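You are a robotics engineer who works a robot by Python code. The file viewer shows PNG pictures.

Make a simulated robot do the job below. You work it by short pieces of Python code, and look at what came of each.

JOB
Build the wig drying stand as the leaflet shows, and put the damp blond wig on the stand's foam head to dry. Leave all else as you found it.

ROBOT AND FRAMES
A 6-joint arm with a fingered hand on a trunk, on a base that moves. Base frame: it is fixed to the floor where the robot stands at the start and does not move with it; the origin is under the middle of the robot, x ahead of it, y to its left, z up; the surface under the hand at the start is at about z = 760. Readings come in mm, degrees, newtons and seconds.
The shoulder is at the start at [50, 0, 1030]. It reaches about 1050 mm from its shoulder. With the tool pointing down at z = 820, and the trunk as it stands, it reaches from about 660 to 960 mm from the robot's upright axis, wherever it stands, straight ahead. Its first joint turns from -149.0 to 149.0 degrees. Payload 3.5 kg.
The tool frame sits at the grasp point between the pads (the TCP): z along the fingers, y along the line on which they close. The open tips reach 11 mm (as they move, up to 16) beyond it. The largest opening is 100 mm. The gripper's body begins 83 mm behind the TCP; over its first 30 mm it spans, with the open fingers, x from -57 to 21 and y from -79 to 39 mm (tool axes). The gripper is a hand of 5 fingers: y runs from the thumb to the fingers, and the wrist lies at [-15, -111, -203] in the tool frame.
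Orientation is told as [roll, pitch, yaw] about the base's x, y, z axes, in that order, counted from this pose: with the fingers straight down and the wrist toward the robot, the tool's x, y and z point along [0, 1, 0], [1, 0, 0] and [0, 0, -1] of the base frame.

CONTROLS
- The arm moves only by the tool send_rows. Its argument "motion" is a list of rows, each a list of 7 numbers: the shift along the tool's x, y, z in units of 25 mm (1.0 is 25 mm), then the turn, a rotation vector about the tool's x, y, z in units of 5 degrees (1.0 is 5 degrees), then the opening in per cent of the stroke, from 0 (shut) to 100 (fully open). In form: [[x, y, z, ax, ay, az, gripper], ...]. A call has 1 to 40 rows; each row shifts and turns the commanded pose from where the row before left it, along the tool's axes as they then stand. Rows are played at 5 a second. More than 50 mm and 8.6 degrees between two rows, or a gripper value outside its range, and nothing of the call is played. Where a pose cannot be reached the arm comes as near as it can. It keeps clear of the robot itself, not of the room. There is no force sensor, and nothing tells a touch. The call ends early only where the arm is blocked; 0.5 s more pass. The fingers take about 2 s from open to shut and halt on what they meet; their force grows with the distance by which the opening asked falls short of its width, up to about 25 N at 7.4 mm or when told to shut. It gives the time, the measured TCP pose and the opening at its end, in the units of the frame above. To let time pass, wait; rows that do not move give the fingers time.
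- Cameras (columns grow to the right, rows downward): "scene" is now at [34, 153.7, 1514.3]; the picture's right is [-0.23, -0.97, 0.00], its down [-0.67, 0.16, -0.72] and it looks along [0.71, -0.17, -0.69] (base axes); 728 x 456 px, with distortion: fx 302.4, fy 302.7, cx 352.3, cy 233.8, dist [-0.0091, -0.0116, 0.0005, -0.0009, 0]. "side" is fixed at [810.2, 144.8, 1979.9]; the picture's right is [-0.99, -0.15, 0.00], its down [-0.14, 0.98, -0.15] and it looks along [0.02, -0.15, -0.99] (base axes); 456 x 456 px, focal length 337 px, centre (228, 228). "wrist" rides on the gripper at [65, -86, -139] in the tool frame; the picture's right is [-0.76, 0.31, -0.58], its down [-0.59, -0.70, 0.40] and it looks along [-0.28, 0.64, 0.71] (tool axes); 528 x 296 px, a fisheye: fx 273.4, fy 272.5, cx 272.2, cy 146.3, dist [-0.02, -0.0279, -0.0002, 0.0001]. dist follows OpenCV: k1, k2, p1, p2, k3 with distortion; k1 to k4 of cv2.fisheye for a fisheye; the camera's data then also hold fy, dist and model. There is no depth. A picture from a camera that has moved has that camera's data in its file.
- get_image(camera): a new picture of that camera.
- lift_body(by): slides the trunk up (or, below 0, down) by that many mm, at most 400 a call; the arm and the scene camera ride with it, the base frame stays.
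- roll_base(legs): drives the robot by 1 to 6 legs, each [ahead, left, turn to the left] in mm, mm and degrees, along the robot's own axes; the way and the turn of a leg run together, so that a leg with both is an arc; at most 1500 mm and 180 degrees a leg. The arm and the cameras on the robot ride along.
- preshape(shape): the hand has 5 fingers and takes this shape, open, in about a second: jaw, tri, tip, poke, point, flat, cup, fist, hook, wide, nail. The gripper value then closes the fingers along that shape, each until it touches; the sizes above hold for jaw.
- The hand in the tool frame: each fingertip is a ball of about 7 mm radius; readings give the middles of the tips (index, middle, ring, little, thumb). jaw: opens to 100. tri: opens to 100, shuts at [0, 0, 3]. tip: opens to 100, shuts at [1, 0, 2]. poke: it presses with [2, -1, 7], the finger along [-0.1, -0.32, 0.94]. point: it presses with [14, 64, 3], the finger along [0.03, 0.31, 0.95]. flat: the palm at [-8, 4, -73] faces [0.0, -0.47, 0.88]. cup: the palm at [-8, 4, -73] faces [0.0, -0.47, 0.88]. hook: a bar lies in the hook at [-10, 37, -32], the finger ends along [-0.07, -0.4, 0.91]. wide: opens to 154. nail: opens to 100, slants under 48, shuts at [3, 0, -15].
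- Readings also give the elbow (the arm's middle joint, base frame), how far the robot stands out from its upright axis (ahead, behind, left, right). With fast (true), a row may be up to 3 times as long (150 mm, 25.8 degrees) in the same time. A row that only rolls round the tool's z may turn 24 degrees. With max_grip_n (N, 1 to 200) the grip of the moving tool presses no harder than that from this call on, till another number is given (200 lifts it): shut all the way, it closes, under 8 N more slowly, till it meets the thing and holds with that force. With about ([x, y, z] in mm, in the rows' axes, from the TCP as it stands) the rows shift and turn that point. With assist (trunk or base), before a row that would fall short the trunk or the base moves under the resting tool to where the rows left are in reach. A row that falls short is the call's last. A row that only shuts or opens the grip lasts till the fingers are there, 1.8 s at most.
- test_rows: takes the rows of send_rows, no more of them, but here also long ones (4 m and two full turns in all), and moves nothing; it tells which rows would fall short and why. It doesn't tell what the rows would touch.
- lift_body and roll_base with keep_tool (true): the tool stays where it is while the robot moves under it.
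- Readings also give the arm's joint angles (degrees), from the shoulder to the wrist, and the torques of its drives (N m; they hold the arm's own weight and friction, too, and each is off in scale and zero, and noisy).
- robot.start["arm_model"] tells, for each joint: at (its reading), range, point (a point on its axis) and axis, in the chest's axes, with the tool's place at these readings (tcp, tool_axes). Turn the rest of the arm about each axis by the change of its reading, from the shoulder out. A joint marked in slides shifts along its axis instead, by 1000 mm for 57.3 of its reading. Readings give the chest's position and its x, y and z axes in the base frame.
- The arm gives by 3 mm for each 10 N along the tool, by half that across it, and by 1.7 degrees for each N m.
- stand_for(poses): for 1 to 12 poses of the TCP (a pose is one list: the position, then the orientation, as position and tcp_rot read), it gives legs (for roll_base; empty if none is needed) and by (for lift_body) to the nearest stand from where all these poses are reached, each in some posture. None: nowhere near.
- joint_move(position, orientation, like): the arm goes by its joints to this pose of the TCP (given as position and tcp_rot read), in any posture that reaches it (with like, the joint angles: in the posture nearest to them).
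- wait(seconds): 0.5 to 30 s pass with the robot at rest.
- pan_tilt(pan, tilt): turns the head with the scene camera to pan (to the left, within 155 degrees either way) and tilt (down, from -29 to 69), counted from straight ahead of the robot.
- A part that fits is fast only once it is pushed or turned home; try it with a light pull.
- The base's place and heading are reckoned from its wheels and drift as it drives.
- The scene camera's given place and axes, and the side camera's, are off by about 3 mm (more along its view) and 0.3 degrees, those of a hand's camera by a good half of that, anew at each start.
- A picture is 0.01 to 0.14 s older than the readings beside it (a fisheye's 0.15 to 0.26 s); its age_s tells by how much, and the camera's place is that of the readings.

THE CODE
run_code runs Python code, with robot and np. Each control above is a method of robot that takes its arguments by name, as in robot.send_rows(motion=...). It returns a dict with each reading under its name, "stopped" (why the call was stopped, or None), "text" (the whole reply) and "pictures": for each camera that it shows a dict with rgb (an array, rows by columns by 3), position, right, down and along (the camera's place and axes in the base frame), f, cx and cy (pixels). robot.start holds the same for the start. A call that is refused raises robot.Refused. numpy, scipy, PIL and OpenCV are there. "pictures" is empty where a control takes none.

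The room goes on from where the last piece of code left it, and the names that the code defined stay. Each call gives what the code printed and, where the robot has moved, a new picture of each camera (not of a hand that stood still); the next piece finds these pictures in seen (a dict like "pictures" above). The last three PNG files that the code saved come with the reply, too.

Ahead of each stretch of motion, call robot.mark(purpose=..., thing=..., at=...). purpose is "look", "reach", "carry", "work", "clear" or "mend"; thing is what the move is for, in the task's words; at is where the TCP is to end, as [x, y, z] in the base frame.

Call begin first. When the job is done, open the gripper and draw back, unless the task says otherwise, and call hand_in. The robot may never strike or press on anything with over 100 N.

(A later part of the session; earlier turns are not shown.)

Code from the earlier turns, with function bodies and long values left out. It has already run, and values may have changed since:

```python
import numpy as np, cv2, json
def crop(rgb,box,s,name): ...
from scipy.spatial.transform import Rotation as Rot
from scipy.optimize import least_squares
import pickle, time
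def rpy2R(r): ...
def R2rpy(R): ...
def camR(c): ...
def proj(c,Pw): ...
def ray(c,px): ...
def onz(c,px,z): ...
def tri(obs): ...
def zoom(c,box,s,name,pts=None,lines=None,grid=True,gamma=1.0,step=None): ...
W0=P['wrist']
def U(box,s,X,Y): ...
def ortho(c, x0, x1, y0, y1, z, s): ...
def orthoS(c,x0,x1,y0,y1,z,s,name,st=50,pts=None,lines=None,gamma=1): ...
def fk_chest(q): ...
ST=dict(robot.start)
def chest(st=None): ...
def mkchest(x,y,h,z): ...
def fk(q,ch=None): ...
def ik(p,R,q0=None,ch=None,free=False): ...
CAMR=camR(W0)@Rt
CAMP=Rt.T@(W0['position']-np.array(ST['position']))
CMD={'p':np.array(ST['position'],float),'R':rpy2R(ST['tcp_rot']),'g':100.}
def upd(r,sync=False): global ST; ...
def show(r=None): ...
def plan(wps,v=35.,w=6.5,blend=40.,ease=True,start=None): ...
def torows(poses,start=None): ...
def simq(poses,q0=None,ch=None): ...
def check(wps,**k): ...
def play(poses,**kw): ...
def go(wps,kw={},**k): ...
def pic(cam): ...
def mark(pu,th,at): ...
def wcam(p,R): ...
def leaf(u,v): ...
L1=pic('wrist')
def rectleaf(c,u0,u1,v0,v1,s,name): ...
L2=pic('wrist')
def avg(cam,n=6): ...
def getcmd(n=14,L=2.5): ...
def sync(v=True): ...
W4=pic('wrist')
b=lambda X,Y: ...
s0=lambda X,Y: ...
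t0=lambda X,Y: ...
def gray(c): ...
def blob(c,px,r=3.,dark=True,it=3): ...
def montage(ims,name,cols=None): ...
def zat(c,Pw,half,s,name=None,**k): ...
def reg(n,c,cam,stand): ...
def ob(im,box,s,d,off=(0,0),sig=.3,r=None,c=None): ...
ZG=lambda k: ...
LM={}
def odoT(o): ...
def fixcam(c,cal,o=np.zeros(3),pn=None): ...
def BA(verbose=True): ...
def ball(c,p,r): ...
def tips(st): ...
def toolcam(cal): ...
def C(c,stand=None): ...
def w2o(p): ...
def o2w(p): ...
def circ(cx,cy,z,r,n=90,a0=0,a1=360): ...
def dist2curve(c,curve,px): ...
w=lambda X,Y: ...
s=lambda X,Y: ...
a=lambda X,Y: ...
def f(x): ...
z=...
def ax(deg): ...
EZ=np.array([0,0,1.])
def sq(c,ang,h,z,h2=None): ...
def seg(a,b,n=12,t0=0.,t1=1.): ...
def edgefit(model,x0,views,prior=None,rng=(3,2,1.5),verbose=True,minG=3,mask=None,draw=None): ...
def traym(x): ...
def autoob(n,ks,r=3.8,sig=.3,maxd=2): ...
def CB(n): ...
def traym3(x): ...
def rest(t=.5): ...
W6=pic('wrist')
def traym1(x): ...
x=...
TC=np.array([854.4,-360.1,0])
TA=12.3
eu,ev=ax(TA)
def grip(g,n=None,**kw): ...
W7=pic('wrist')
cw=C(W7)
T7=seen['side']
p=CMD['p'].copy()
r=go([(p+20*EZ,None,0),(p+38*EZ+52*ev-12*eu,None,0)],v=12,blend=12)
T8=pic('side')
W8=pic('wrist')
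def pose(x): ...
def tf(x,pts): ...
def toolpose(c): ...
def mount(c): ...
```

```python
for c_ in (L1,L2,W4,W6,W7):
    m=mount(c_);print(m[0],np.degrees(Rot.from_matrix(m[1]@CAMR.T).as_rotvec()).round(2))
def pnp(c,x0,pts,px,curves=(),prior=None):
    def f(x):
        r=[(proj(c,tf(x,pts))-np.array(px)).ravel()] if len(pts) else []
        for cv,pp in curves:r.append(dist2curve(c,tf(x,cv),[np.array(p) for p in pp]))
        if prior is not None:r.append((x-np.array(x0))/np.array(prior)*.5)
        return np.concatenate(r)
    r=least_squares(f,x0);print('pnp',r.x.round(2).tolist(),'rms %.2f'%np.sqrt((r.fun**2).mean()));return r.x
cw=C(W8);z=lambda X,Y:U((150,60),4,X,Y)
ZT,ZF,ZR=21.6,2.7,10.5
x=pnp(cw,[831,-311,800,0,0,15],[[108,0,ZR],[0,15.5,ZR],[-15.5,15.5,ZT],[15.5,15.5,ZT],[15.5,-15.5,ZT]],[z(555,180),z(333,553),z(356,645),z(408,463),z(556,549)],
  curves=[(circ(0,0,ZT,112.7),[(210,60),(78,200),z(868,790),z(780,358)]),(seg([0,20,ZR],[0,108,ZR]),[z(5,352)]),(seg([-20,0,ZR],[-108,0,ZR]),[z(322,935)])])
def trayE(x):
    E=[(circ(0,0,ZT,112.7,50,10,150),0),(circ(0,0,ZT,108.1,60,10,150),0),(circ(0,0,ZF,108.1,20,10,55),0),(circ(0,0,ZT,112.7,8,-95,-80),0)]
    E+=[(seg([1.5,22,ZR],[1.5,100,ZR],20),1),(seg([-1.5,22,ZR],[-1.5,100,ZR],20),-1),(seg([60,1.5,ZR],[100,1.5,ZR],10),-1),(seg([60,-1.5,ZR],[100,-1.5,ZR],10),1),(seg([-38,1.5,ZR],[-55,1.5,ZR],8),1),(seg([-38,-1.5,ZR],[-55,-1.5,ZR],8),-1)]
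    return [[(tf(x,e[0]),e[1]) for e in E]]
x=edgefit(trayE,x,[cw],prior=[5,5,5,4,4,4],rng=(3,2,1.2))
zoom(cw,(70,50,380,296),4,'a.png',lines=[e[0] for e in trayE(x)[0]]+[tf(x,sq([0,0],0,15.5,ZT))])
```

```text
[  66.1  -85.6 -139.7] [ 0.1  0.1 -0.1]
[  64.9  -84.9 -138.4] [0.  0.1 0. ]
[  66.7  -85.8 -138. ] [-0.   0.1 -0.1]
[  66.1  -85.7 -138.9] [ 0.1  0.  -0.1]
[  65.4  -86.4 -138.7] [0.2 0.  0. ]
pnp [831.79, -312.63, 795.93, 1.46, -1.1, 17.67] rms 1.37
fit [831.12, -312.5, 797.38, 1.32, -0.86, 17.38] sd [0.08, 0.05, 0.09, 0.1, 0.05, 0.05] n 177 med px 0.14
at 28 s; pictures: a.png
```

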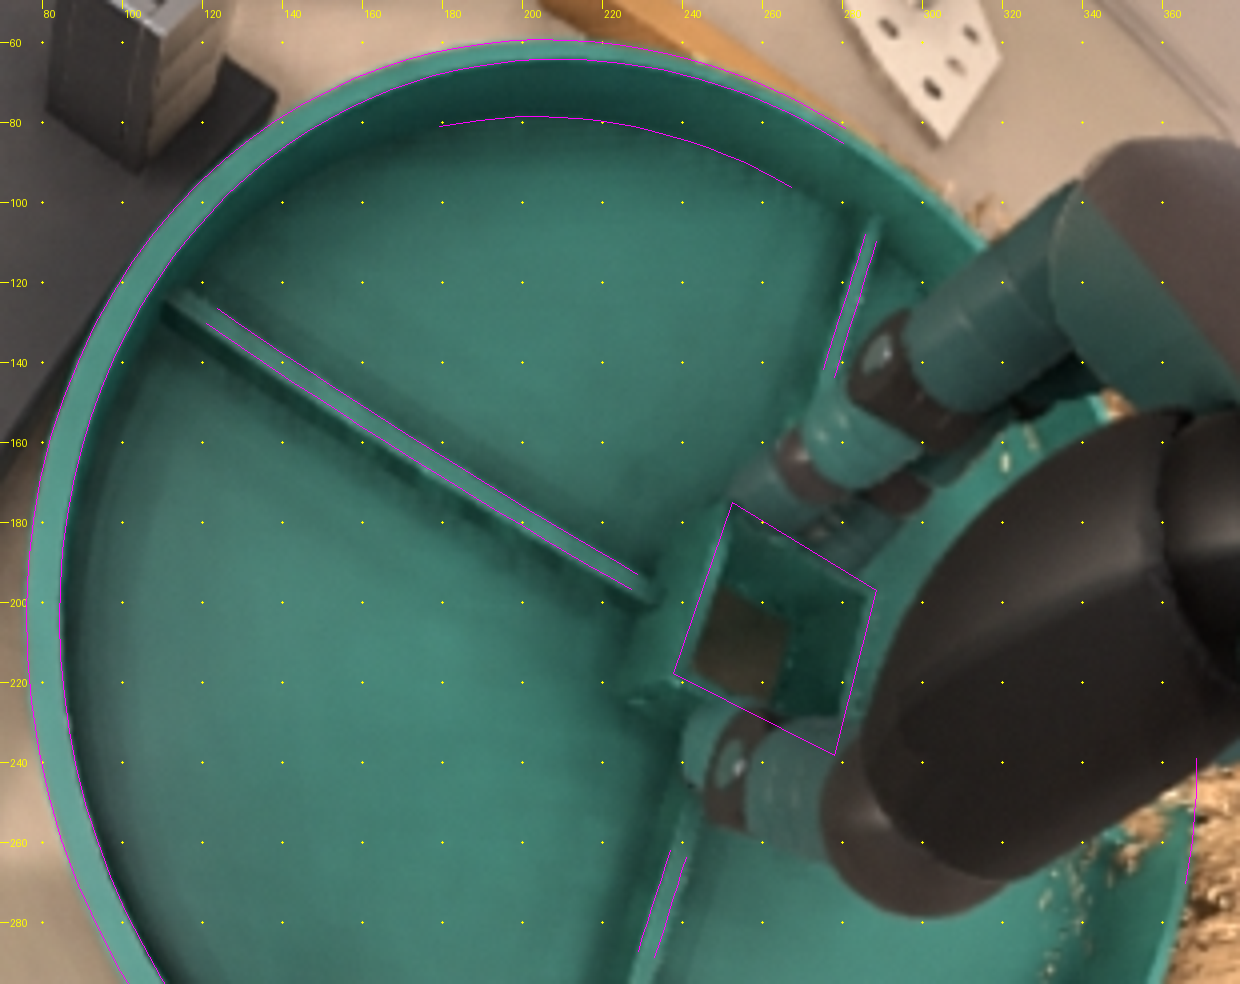

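```python
ms=[mount(c_) for c_ in (L1,L2,W4,W6,W7)]
CAMP=(np.mean([m[0] for m in ms],0)+np.array([65,-86,-139]))/2;CAMR=Rot.from_matrix(np.array([m[1] for m in ms]+[CAMR])).mean().as_matrix();print(CAMP)
def inhand(c,x):
    """object pose x (fitted in calibrated picture c, raw data craw) in the tool frame"""
    p,R=toolpose(c);po,Ro=pose(x);return R.T@(po-p),R.T@Ro
def tool_for(H,po,Ro):
    R=Ro@H[1].T;return np.array(po)-R@H[0],R
Rz=lambda a:Rot.from_euler('z',a,degrees=True).as_matrix()
H=inhand(W8,x);print(H[0])
p,R=tool_for(H,[742,-192,838],Rz(17.2));print(p,R2rpy(R))
wps=[([815,-295,855],None,0),(p,R,0)]
check(wps,v=25,blend=25);r=go(wps,v=25,blend=25);time.sleep(.8);print(r['fingertips'])
W9=pic('wrist');zoom(W9,(0,0,300,296),4,'a.png')
```

```text
[  65.4  -85.8 -138.9]
[-3.6 -1.1 23. ]
[ 742.4 -187.8  860.9] [-1.2  0.4 12. ]
9 rows; max ik err 6.4 qmin [-25.2  90.4   0.    0.  -10.4 -60.1  -4.3] qmax [ -8.5  94.6   0.    2.    2.5 -53.5  15.5] max step [2.7 1.7 0.  0.4 2.1 1.6 3.2] end [-25.2  94.6   0.    0.  -10.4 -60.1  15.5]
t 29.9 stop None pos [ 772.1 -227.   857.8] rot [-0.5, 0.4, 12.0] w 18.2 | err [ 29.7 -39.2  -3.1] [ 0.6  0.1 -0. ] q [-18.9, 93.8, 0.0, 0.2, -5.6, -57.6, 8.7] base [163.8, -426.6, 0.4] chz 1028.0
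[[7.5, 17.0, 3.6], [-5.7, 18.0, 3.6], [-22.6, -19.7, -53.8], [-32.3, -18.3, -62.5], [-3.3, -24.1, 3.3]]
at 30 s; pictures: scene, wrist, side, a.png
```

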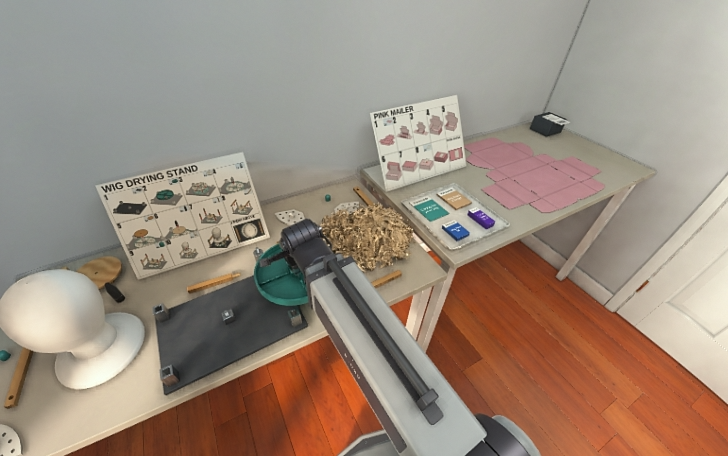

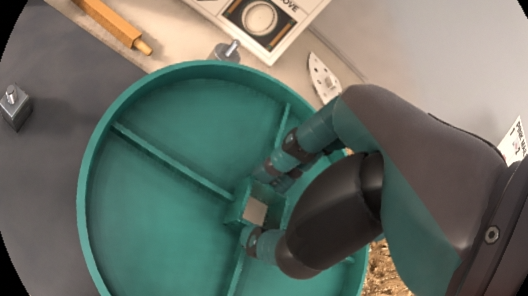

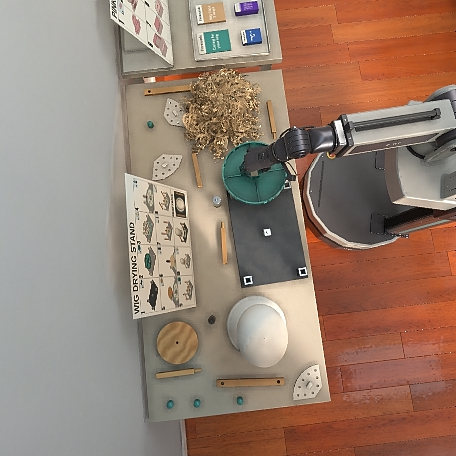

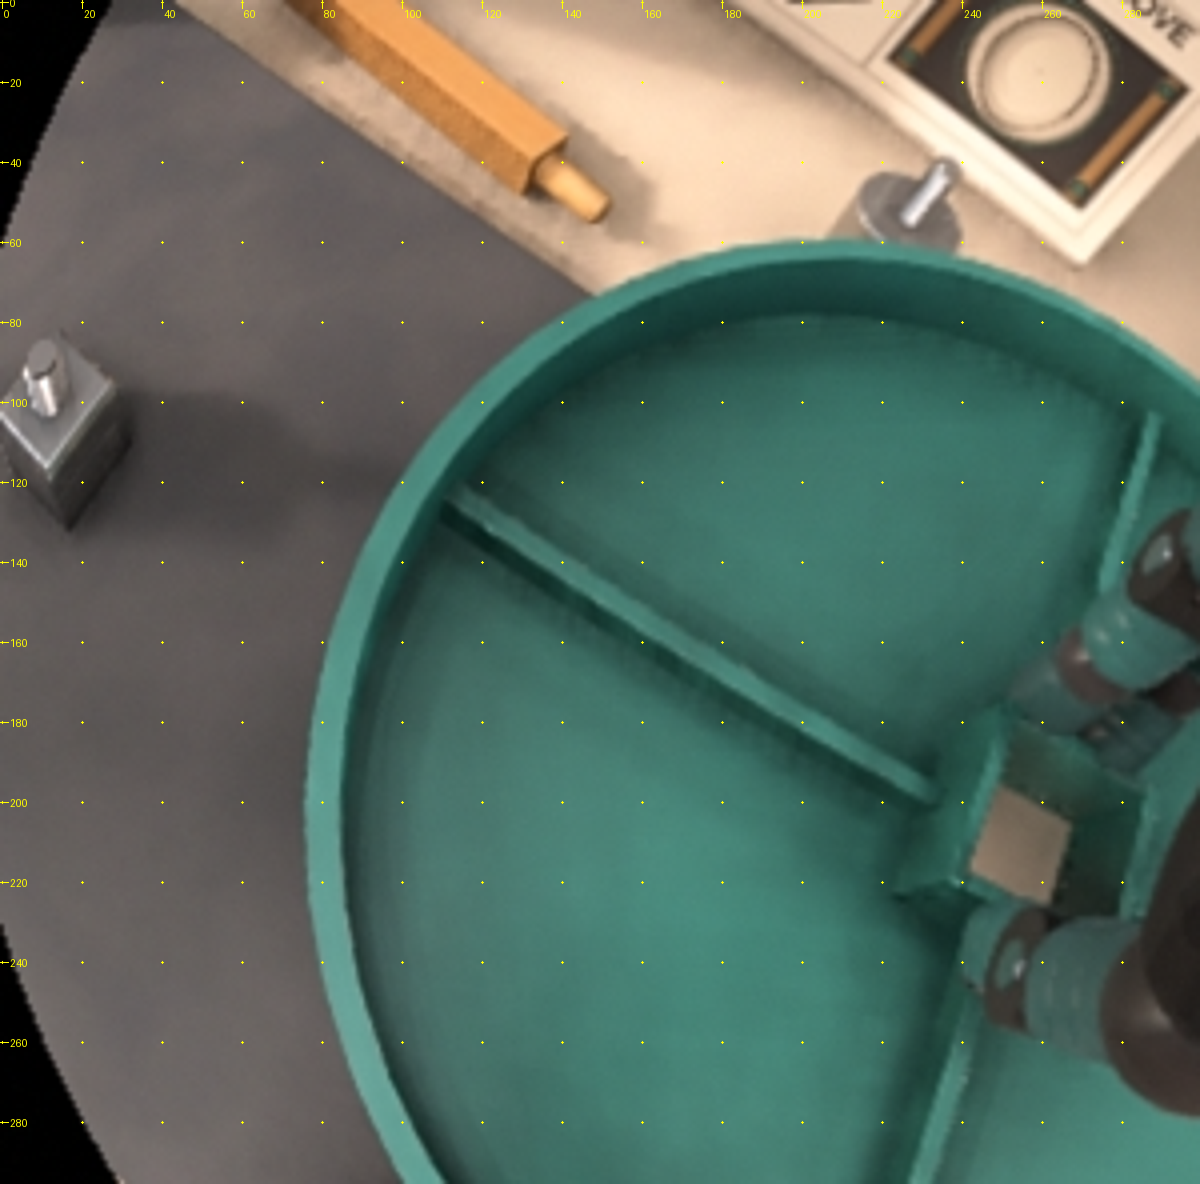

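```python
print(r['text'][:400]);sync()
def go(wps,kw={},tol=.8,**k):
    ps=plan(wps,**k);qs,e=simq(ps)
    if e.max()>tol: raise RuntimeError('ik err %.1f at row %d q=%s'%(e.max(),e.argmax(),qs[e.argmax()]))
    return play(ps,**kw)
S9=seen['scene']
montage([zoom(W9,(0,75,45,140),14,None,gamma=.7),zoom(S9,(212,298,244,332),26,None,gamma=.7)],'a.png')
```

```text
time_s: 29.9
position: [772.1, -227.0, 857.8]
tcp_rot: [-0.5, 0.4, 12.0]
gripper_width: 18.2
shape: tri
fingertips: [[7.5, 17.0, 3.6], [-5.7, 18.0, 3.6], [-22.6, -19.7, -53.8], [-32.3, -18.3, -62.5], [-3.3, -24.1, 3.3]]
joint angles: [-18.9, 93.8, 0.0, 0.2, -5.6, -57.6, 8.7]
joint torques: [0.74, 14.59, -0.83, 1.21, -0.01, 1.0, -0.04]
elbow: [574.1, -295.8, 1054.0]
out of reach, approached as far 
cmd [ 771.9 -228.5  859.1] [-0.5  0.5 11.9] shift [ 29.5 -40.8  -1.8] meas-cmd [ 0.2  1.5 -1.3] [ 0.  -0.1  0.1]
at 30 s; pictures: scene, wrist, side, a.png
```

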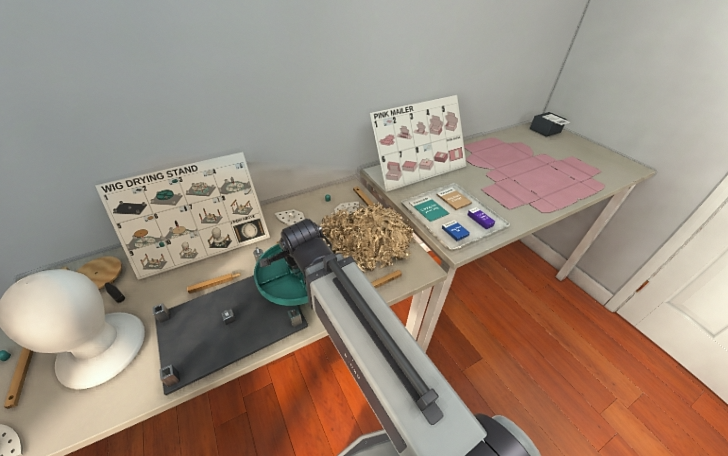

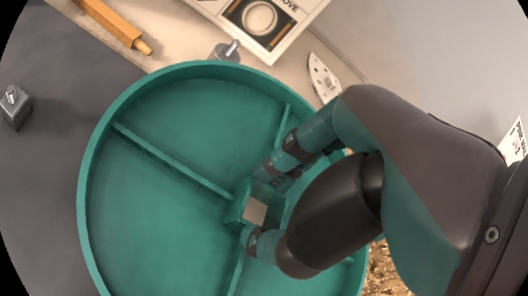

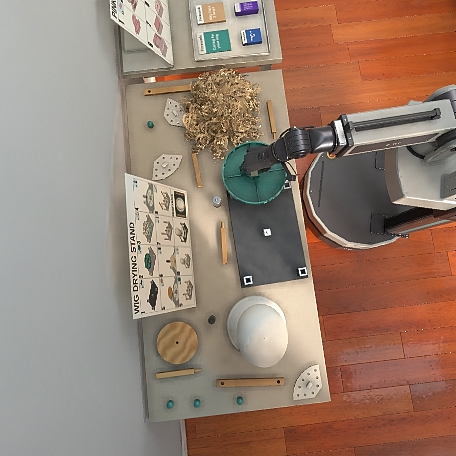

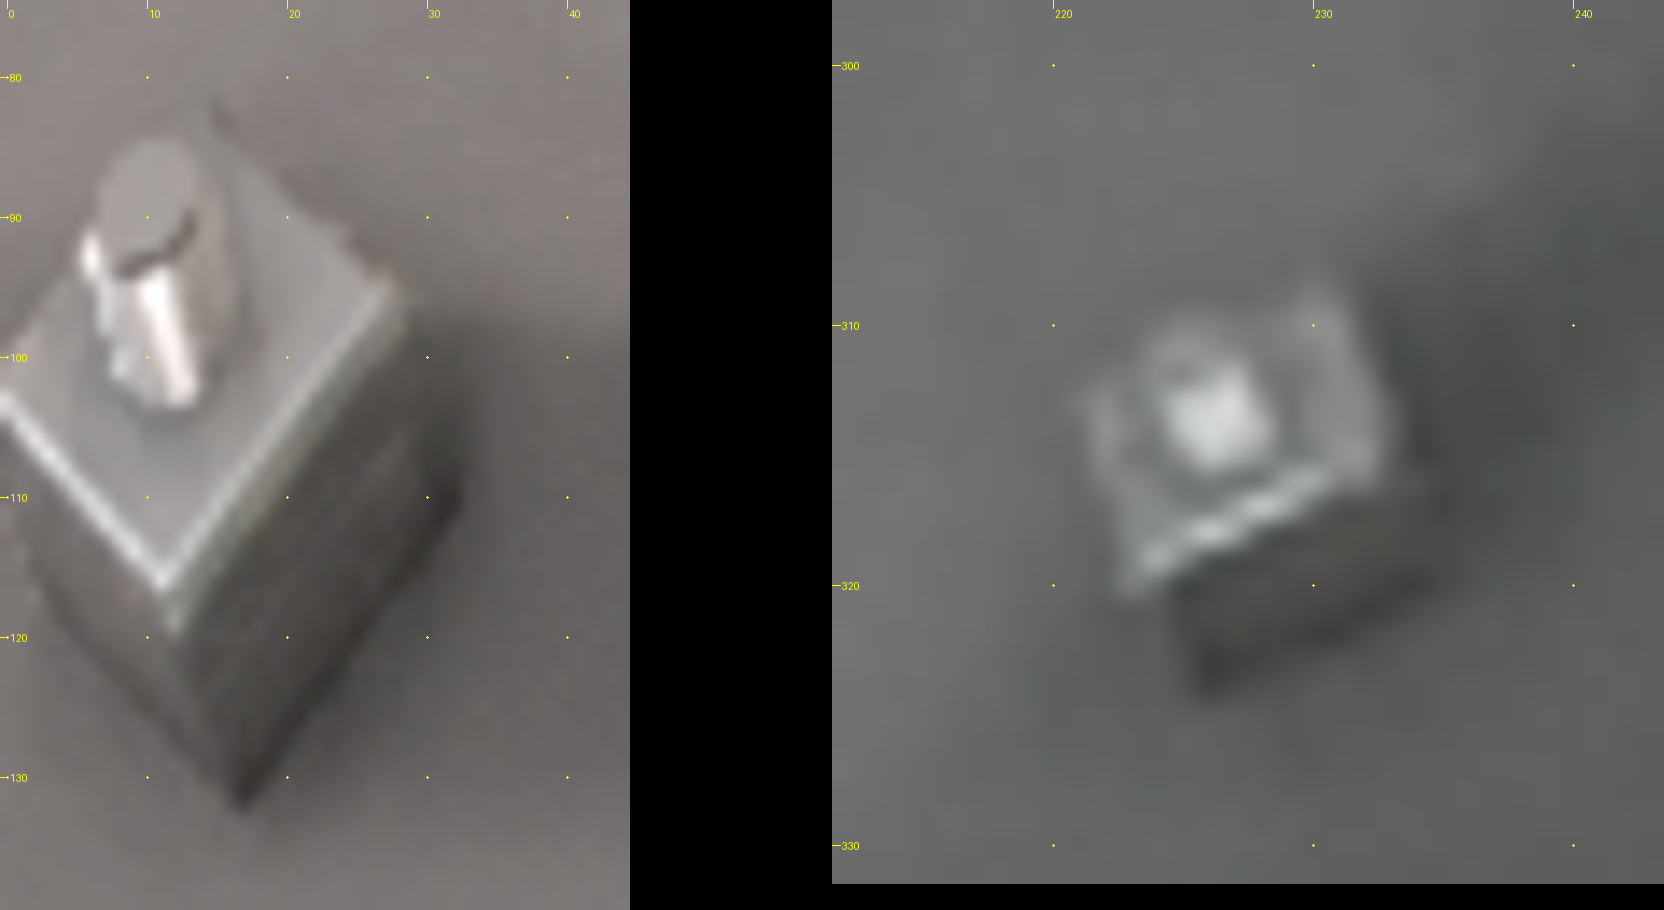

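```python
K={k:w2o(LM[k]) for k in('kFL','kNL','kFR','kNR')};BC=np.mean(list(K.values()),0);print(K,BC)
BAng=np.degrees(np.arctan2(*(K['kFL']+K['kNL']-K['kFR']-K['kNR'])[1::-1]))-90;print(BAng,np.linalg.norm(K['kFL']-K['kNL']),np.linalg.norm(K['kFR']-K['kNR']),np.linalg.norm(K['kFL']-K['kFR']),np.linalg.norm(K['kNL']-K['kNR']))
cw=C(W9);z=lambda X,Y:np.array(U((0,75),14,X,Y))
def f(x):
    cx,cy,h,zt,zb,zs=x;u,v=ax(BAng);c=np.array([cx,cy,0])
    P_=[c-h*u-h*v+zb*EZ,c+h*u-h*v+zb*EZ,c-(h-1.2)*(u+v)+zt*EZ,c+(h-1.2)*(u-v)+zt*EZ,c+(h-1.2)*(u+v)+zt*EZ,c+zs*EZ]
    return np.r_[(proj(cw,P_)-np.array([z(242,815),z(465,505),z(162,585),z(388,280),z(205,95),z(148,205)])).ravel(),(zb-774)*3]
r=least_squares(f,[*BC[:2],13,796,774,808]);print(r.x,r.fun)
xT=edgefit(trayE,[*(toolpose(W9)[0]+toolpose(W9)[1]@H[0]),0,0,17.2],[cw],prior=[5,5,5,4,4,4],rng=(3,2,1.2));H=inhand(W9,xT);print(H[0])
bx=(r.x[:2]+BC[:2])/2
p,R=tool_for(H,[*bx,822],Rz(BAng));print(p,R2rpy(R))
wps=[([762,-165,865],R,0),(p+[8,-25,20],R,0),(p,R,0)]
check(wps,v=22,blend=20);r=go(wps,v=22,blend=20);rest();print(ST['fingertips'])
W10=pic('wrist');zoom(W10,(0,0,330,296),4,'a.png')
```

```text
{'kFL': array([740.8, 139.7, 817.4]), 'kNL': array([558. ,  83.1, 817.4]), 'kFR': array([ 831.4, -157.1,  817.4]), 'kNR': array([ 649.8, -213.2,  817.4])} [695.  -36.9 817.4]
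17.0945270719905 191.3156466896721 190.05121095111312 310.3826560360561 310.2504172107768
[693.2 -34.9  12.9 799.9 774.  812.6] [ 0.1  0.1 -0.  -0.1  0.1 -0.1  0.2  0.1 -0.2  0.  -0.2  0.  -0. ]
fit [769.74, -230.47, 834.94, 0.94, -0.0, 17.52] sd [0.08, 0.05, 0.09, 0.09, 0.06, 0.05] n 196 med px 0.15
[-3.8 -1.4 22.5]
[694.8 -31.4 844.4] [-1.4  0.4 11.4]
12 rows; max ik err 0.0 qmin [-43.5  92.2   0.    0.3 -22.3 -63.3  10.1] qmax [-20.2  94.6   0.    2.4  -6.7 -58.3  37. ] max step [2.5 1.1 0.  0.3 2.1 0.7 3. ] end [-43.5  92.2   0.    2.4 -22.3 -62.5  37. ]
t 32.8 stop None pos [695.5 -30.1 844.6] rot [-1.7, 0.2, 11.4] w 18.2 | err [0.7 1.3 0.2] [-0.3 -0.2  0. ] q [-43.3, 92.1, 0.0, 2.4, -22.4, -62.3, 37.0] base [163.8, -426.6, 0.4] chz 1029.7
t 33.3 stop None pos [695.5 -30.1 844.6] rot [-1.7, 0.2, 11.4] w 18.2 | err [0.7 1.3 0.2] [-0.3 -0.2  0. ] q [-43.3, 92.1, 0.0, 2.4, -22.4, -62.3, 37.0] base [163.8, -426.6, 0.4] chz 1029.7
[[7.5, 17.0, 3.6], [-5.7, 18.0, 3.6], [-22.6, -19.7, -53.8], [-32.3, -18.3, -62.5], [-3.3, -24.1, 3.3]]
at 33 s; pictures: scene, wrist, side, a.png
```

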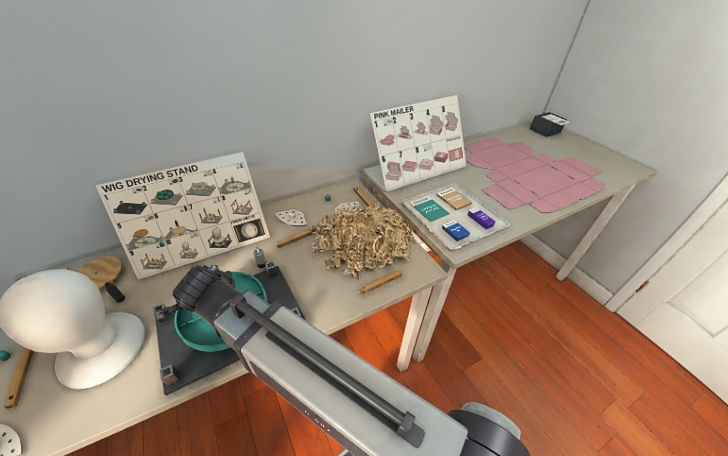

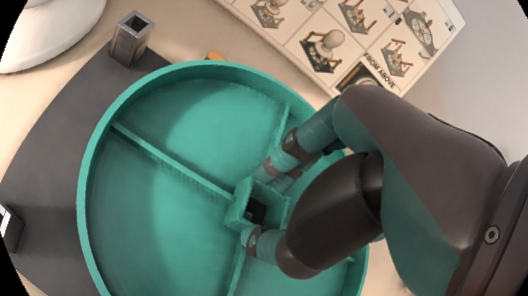

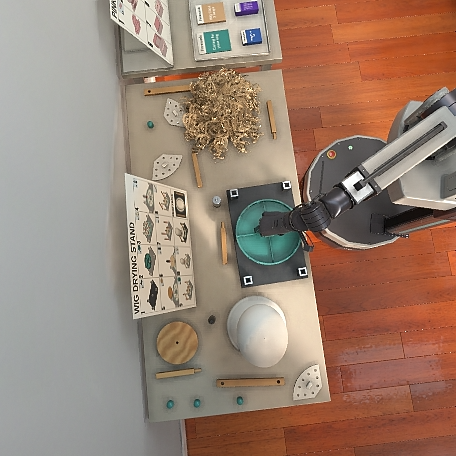

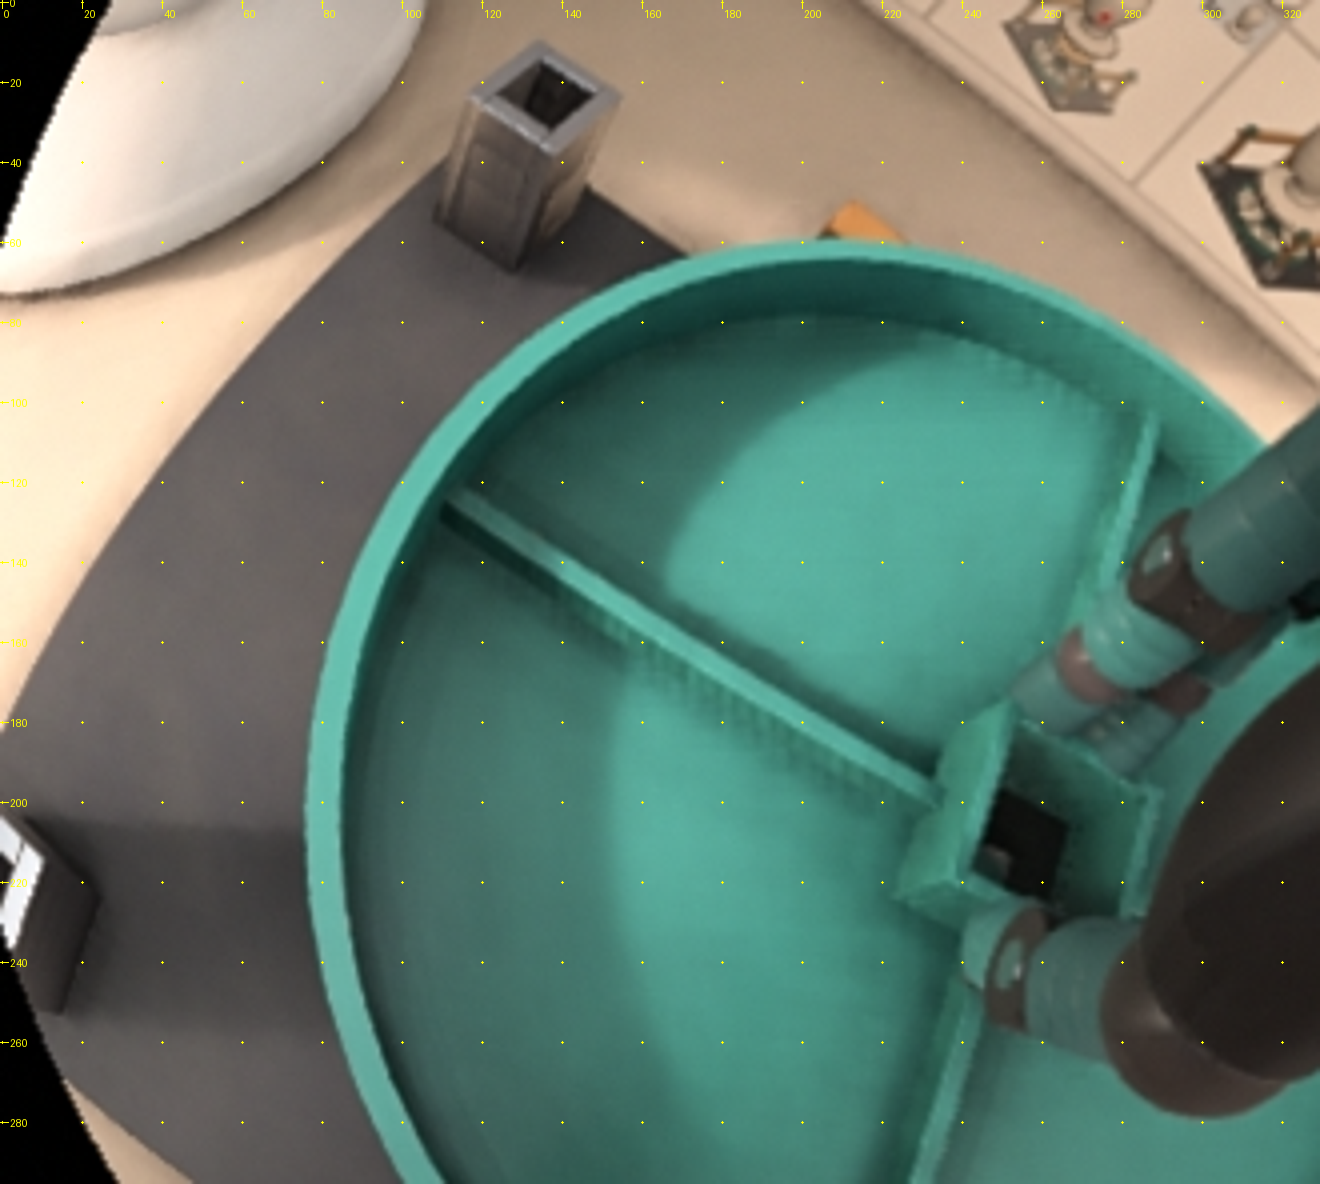

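```python
cw=C(W10)
xT=edgefit(trayE,[*(toolpose(W10)[0]+toolpose(W10)[1]@H[0]),0,0,17.2],[cw],prior=[5,5,5,4,4,4],rng=(3,2,1.2))
montage([zoom(cw,(225,175,290,240),12,None,gamma=.5,lines=[circ(xT[0],xT[1],812.6,3.5),tf(xT,sq([0,0],0,13.5,0)),tf(xT,sq([0,0],0,13.5,ZT))]),zoom(cw,(100,5,165,70),12,None,lines=[sq(K['kFL'],BAng,13,817.4),sq(K['kFL'],BAng,13,774)])],'a.png')
zoom(cw,(235,190,275,230),20,'b.png',gamma=.45)
```

```text
fit [694.85, -33.69, 822.13, -0.18, -0.1, 17.03] sd [0.08, 0.05, 0.08, 0.08, 0.06, 0.06] n 198 med px 0.16
at 33 s; pictures: a.png, b.png
```

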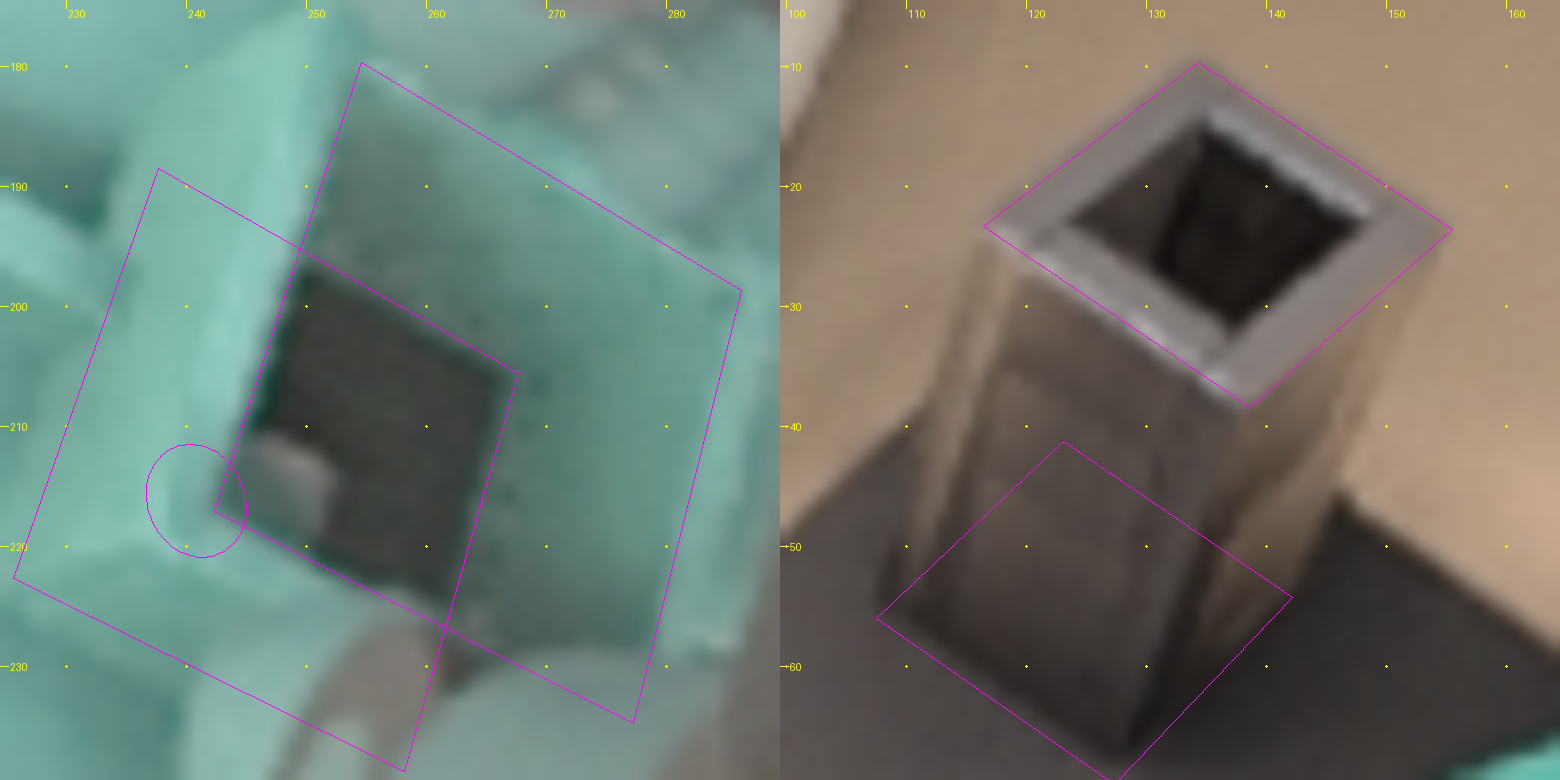

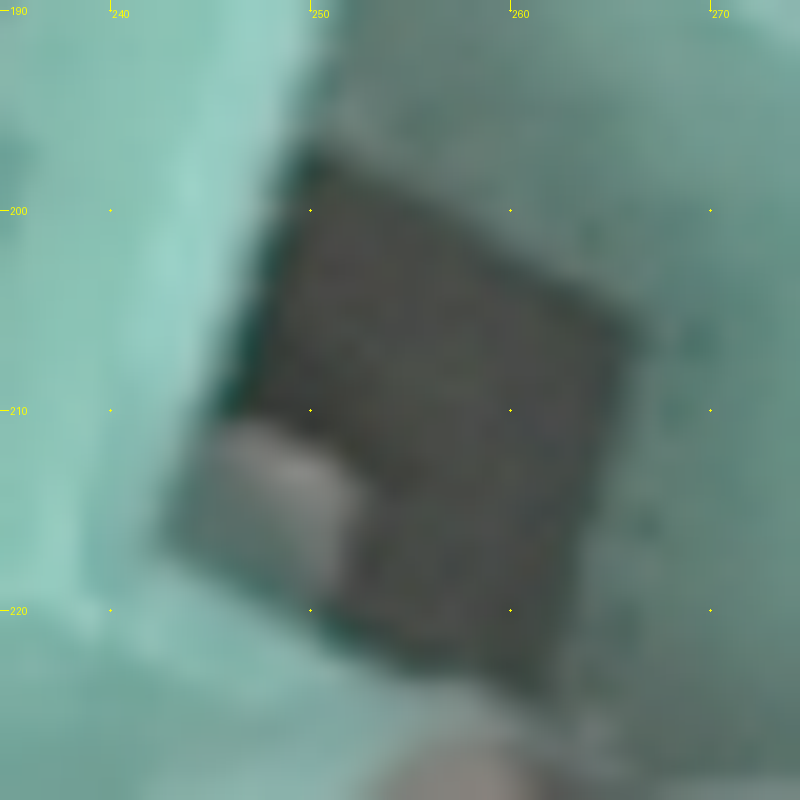

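```python
u,v=ax(BAng)
for zt in (799,800,801.5):
    q=onz(cw,(252.9,214),zt)-12.2*(u-v);d=q-np.array([*xT[:2],zt]);print(zt,q,round(d@u,2),round(d@v,2))
q=onz(cw,U((100,5),12,1220-780,228),817.4);print(q,K['kFL'],q-95.2*u-155.1*v)
cs=C(seen['side']);
def trayS(x): return [[(circ(x[0],x[1],822.1+ZT,112.7,60,-40,150),0)]]
print(edgefit(trayS,xT[:2],[cs],prior=[5,5],rng=(1.2,1)), onz(cs,U((205,170),8,499,498),800))
```

```text
799 [696.3 -37.2 799. ] 0.39 -3.75
800 [695.7 -36.8 800. ] -0.08 -3.23
801.5 [694.8 -36.3 801.5] -0.79 -2.44
[740.5 139.5 817.4] [740.8 139.7 817.4] [695.1 -36.7 817.4]
fit [694.57, -32.52] sd [0.21, 0.21] n 60 med px 0.08
[694.6 -32.5] [694.5 -36.8 800. ]
at 33 s; pictures: none, as the robot has not moved
```

```python
p0=CMD['p']+np.array([.5,-3.1,0])
mark('carry','drip tray',p0-47*EZ)
r=go([(p0-14*EZ,None,0),(p0-28*EZ,None,0)],v=7,blend=3);time.sleep(.6);print(r['fingertips'],r['joint torques'])
W11=pic('wrist');cw=C(W11)
xT=edgefit(trayE,[*(toolpose(W11)[0]+toolpose(W11)[1]@H[0]),0,0,17.2],[cw],prior=[5,5,5,4,4,4],rng=(3,2,1.2));print(inhand(W11,xT)[0])
zoom(cw,(215,165,300,250),10,'a.png',gamma=.6,lines=[tf(xT,sq([0,0],0,13.5,ZT))])
```

```text
t 34.7 stop None pos [695.7 -33.8 816.3] rot [-1.5, 0.1, 11.4] w 18.5 | err [ 0.4  0.7 -0.1] [-0.  -0.3 -0. ] q [-42.9, 89.0, 0.0, 2.3, -22.8, -59.2, 37.9] base [163.8, -426.6, 0.4] chz 1029.7
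[[7.5, 17.0, 3.6], [-5.7, 18.0, 3.6], [-22.6, -19.7, -53.8], [-32.3, -18.3, -62.5], [-3.3, -24.1, 3.3]] [1.75, 14.94, -0.84, -2.21, -0.78, 0.54, -0.1]
fit [694.08, -36.98, 793.25, 2.37, -0.3, 17.38] sd [0.09, 0.05, 0.11, 0.15, 0.06, 0.05] n 188 med px 0.16
[-2.9 -1.7 22.8]
at 35 s; pictures: scene, wrist, side, a.png
```

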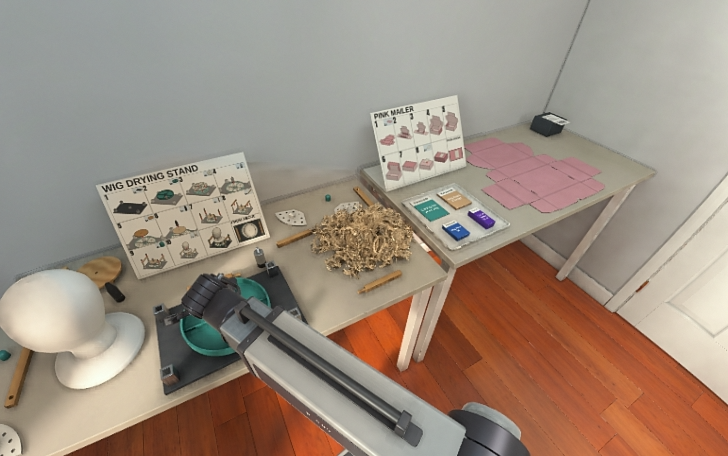

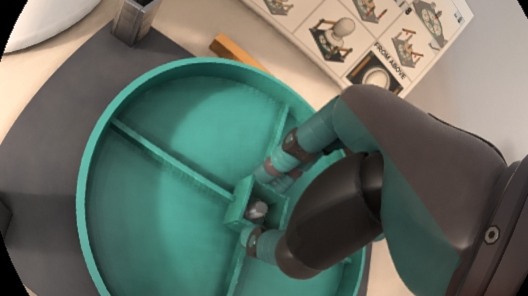

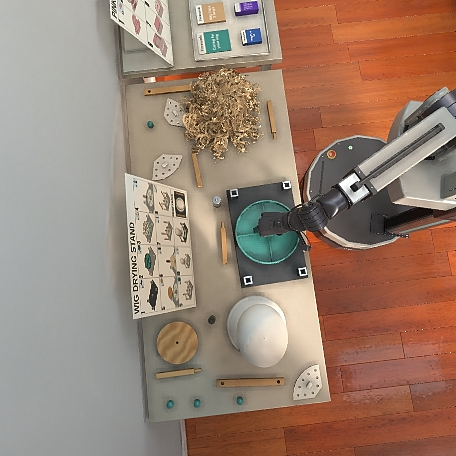

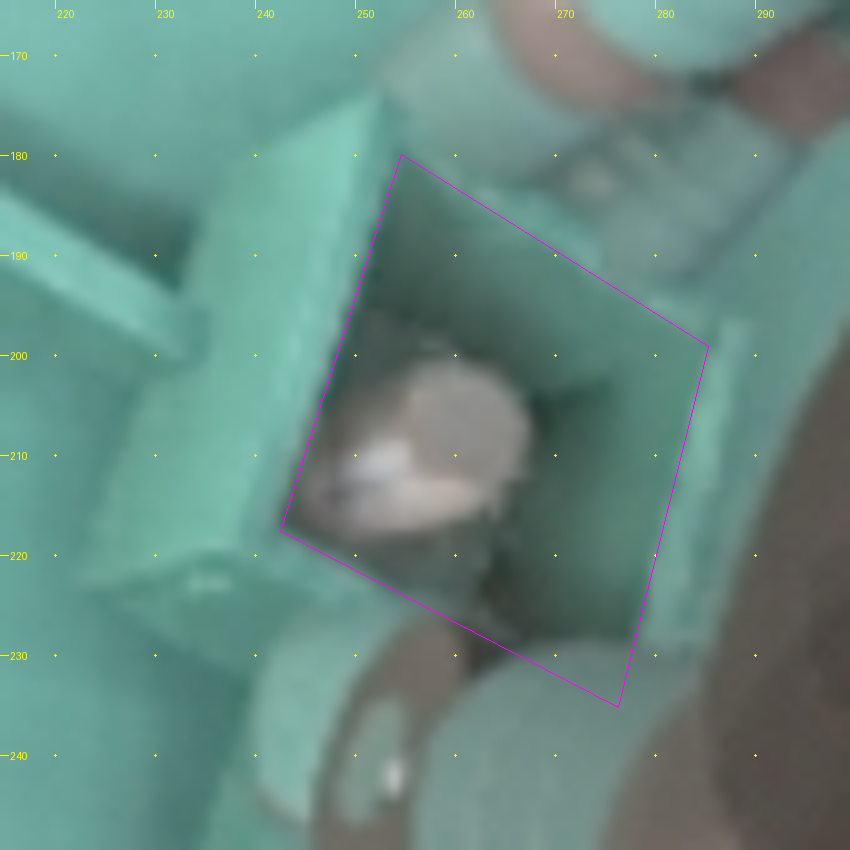

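```python
p0=CMD['p']+np.array([-.4,.5,0])
mark('work','drip tray',p0-22*EZ)
r=go([(p0-16*EZ,None,0),(p0-22*EZ,None,0)],v=4.5,blend=1);r=rest();print(r['fingertips'],r['joint torques'])
W12=pic('wrist');cw=C(W12)
xT=edgefit(trayE,[*(toolpose(W12)[0]+toolpose(W12)[1]@H[0]),0,0,17.2],[cw],prior=[5,5,5,4,4,4],rng=(4,3,2,1.2));print(inhand(W12,xT)[0])
zoom(cw,(215,165,300,250),10,'a.png',gamma=.6,lines=[tf(xT,sq([0,0],0,13.5,ZT))])
```

```text
t 36.2 stop None pos [696.3 -32.3 797.4] rot [-1.6, 0.2, 11.6] w 18.6 | err [1.4 1.7 3. ] [-0.2 -0.2  0.2] q [-42.9, 86.9, 0.0, 2.4, -23.3, -57.2, 38.8] base [163.8, -426.6, 0.4] chz 1029.5
t 36.7 stop None pos [696.5 -32.2 797.3] rot [-1.6, 0.3, 11.5] w 18.7 | err [1.6 1.8 2.9] [-0.2 -0.1  0.1] q [-42.8, 86.9, 0.0, 2.4, -23.2, -57.3, 38.7] base [163.8, -426.6, 0.4] chz 1029.3
[[7.8, 15.7, 4.6], [-5.7, 18.0, 3.6], [-22.6, -19.7, -53.8], [-32.3, -18.3, -62.5], [-3.3, -24.1, 3.3]] [2.82, 9.13, -0.83, -0.75, -0.71, -0.28, -0.18]
fit [695.36, -36.76, 774.05, 1.12, -0.48, 17.37] sd [0.08, 0.04, 0.08, 0.1, 0.06, 0.05] n 186 med px 0.18
[-3.3 -2.  23. ]
at 37 s; pictures: scene, wrist, side, a.png
```

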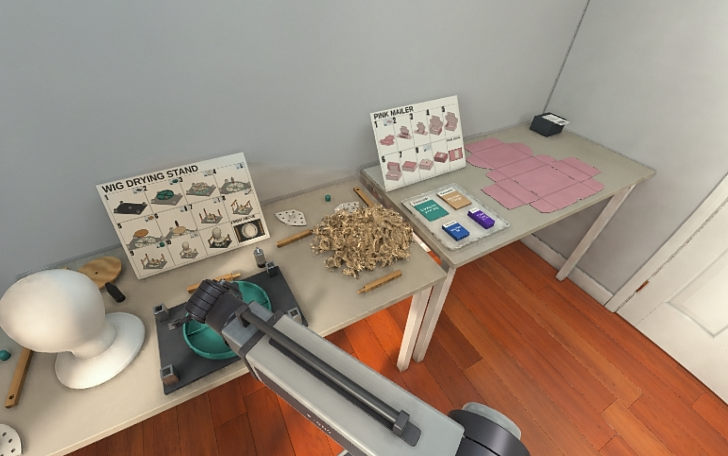

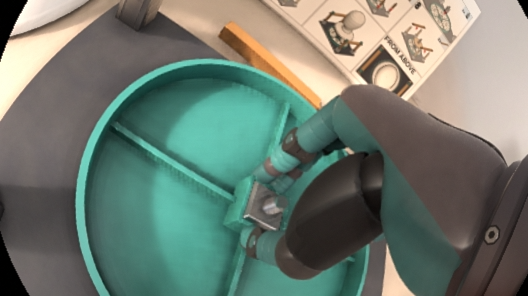

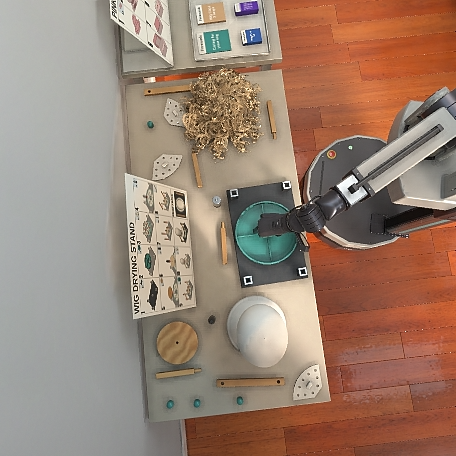

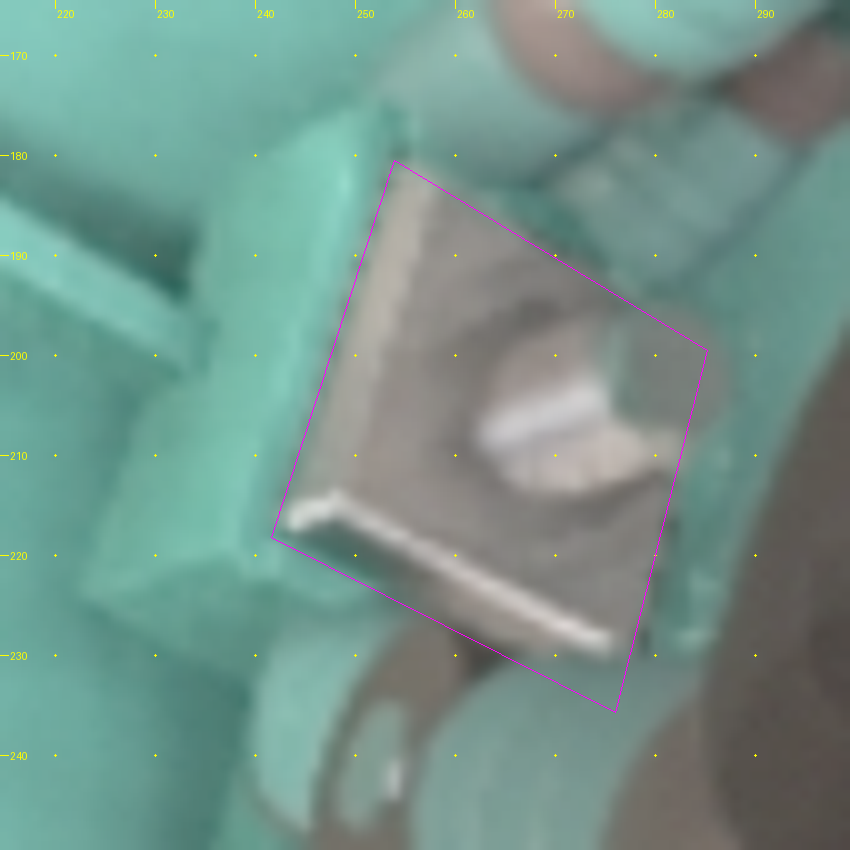

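```python
pp=CMD['p'].copy()
mark('work','drip tray',pp+5.5*EZ)
r=go([(pp+5.5*EZ+[.8,.8,0],None,0)],v=3,ease=False);r=rest();print(r['fingertips'],r['joint torques'])
W13=pic('wrist');cw=C(W13)
xT=edgefit(trayE,[*(toolpose(W13)[0]+toolpose(W13)[1]@H[0]),0,0,17.2],[cw],prior=[5,5,5,4,4,4],rng=(4,3,2,1.2));print(inhand(W13,xT)[0])
montage([zoom(W12,(215,165,300,250),8,None,gamma=.6),zoom(W13,(215,165,300,250),8,None,gamma=.6)],'a.png')
```

```text
t 37.3 stop None pos [696.7 -33.2 799.3] rot [-1.6, 0.2, 11.3] w 18.2 | err [ 1.  -0.  -0.6] [-0.2 -0.2 -0.1] q [-42.9, 87.1, 0.0, 2.4, -23.2, -57.6, 38.7] base [163.8, -426.6, 0.4] chz 1030.7
t 37.8 stop None pos [696.7 -33.2 799.8] rot [-1.6, 0.1, 11.3] w 18.2 | err [ 1.  -0.  -0.1] [-0.1 -0.3 -0.1] q [-42.9, 87.1, 0.0, 2.3, -23.2, -57.5, 38.7] base [163.9, -426.6, 0.4] chz 1030.9
[[7.8, 15.7, 4.6], [-5.7, 18.0, 3.6], [-22.6, -19.7, -53.8], [-32.3, -18.3, -62.5], [-3.3, -24.1, 3.3]] [1.57, 16.1, -0.83, -2.91, -0.94, 0.63, -0.07]
fit [694.12, -38.1, 776.75, 0.13, -0.09, 17.34] sd [0.08, 0.05, 0.08, 0.08, 0.06, 0.05] n 194 med px 0.19
[-3.5 -1.7 22.5]
at 38 s; pictures: scene, wrist, side, a.png
```

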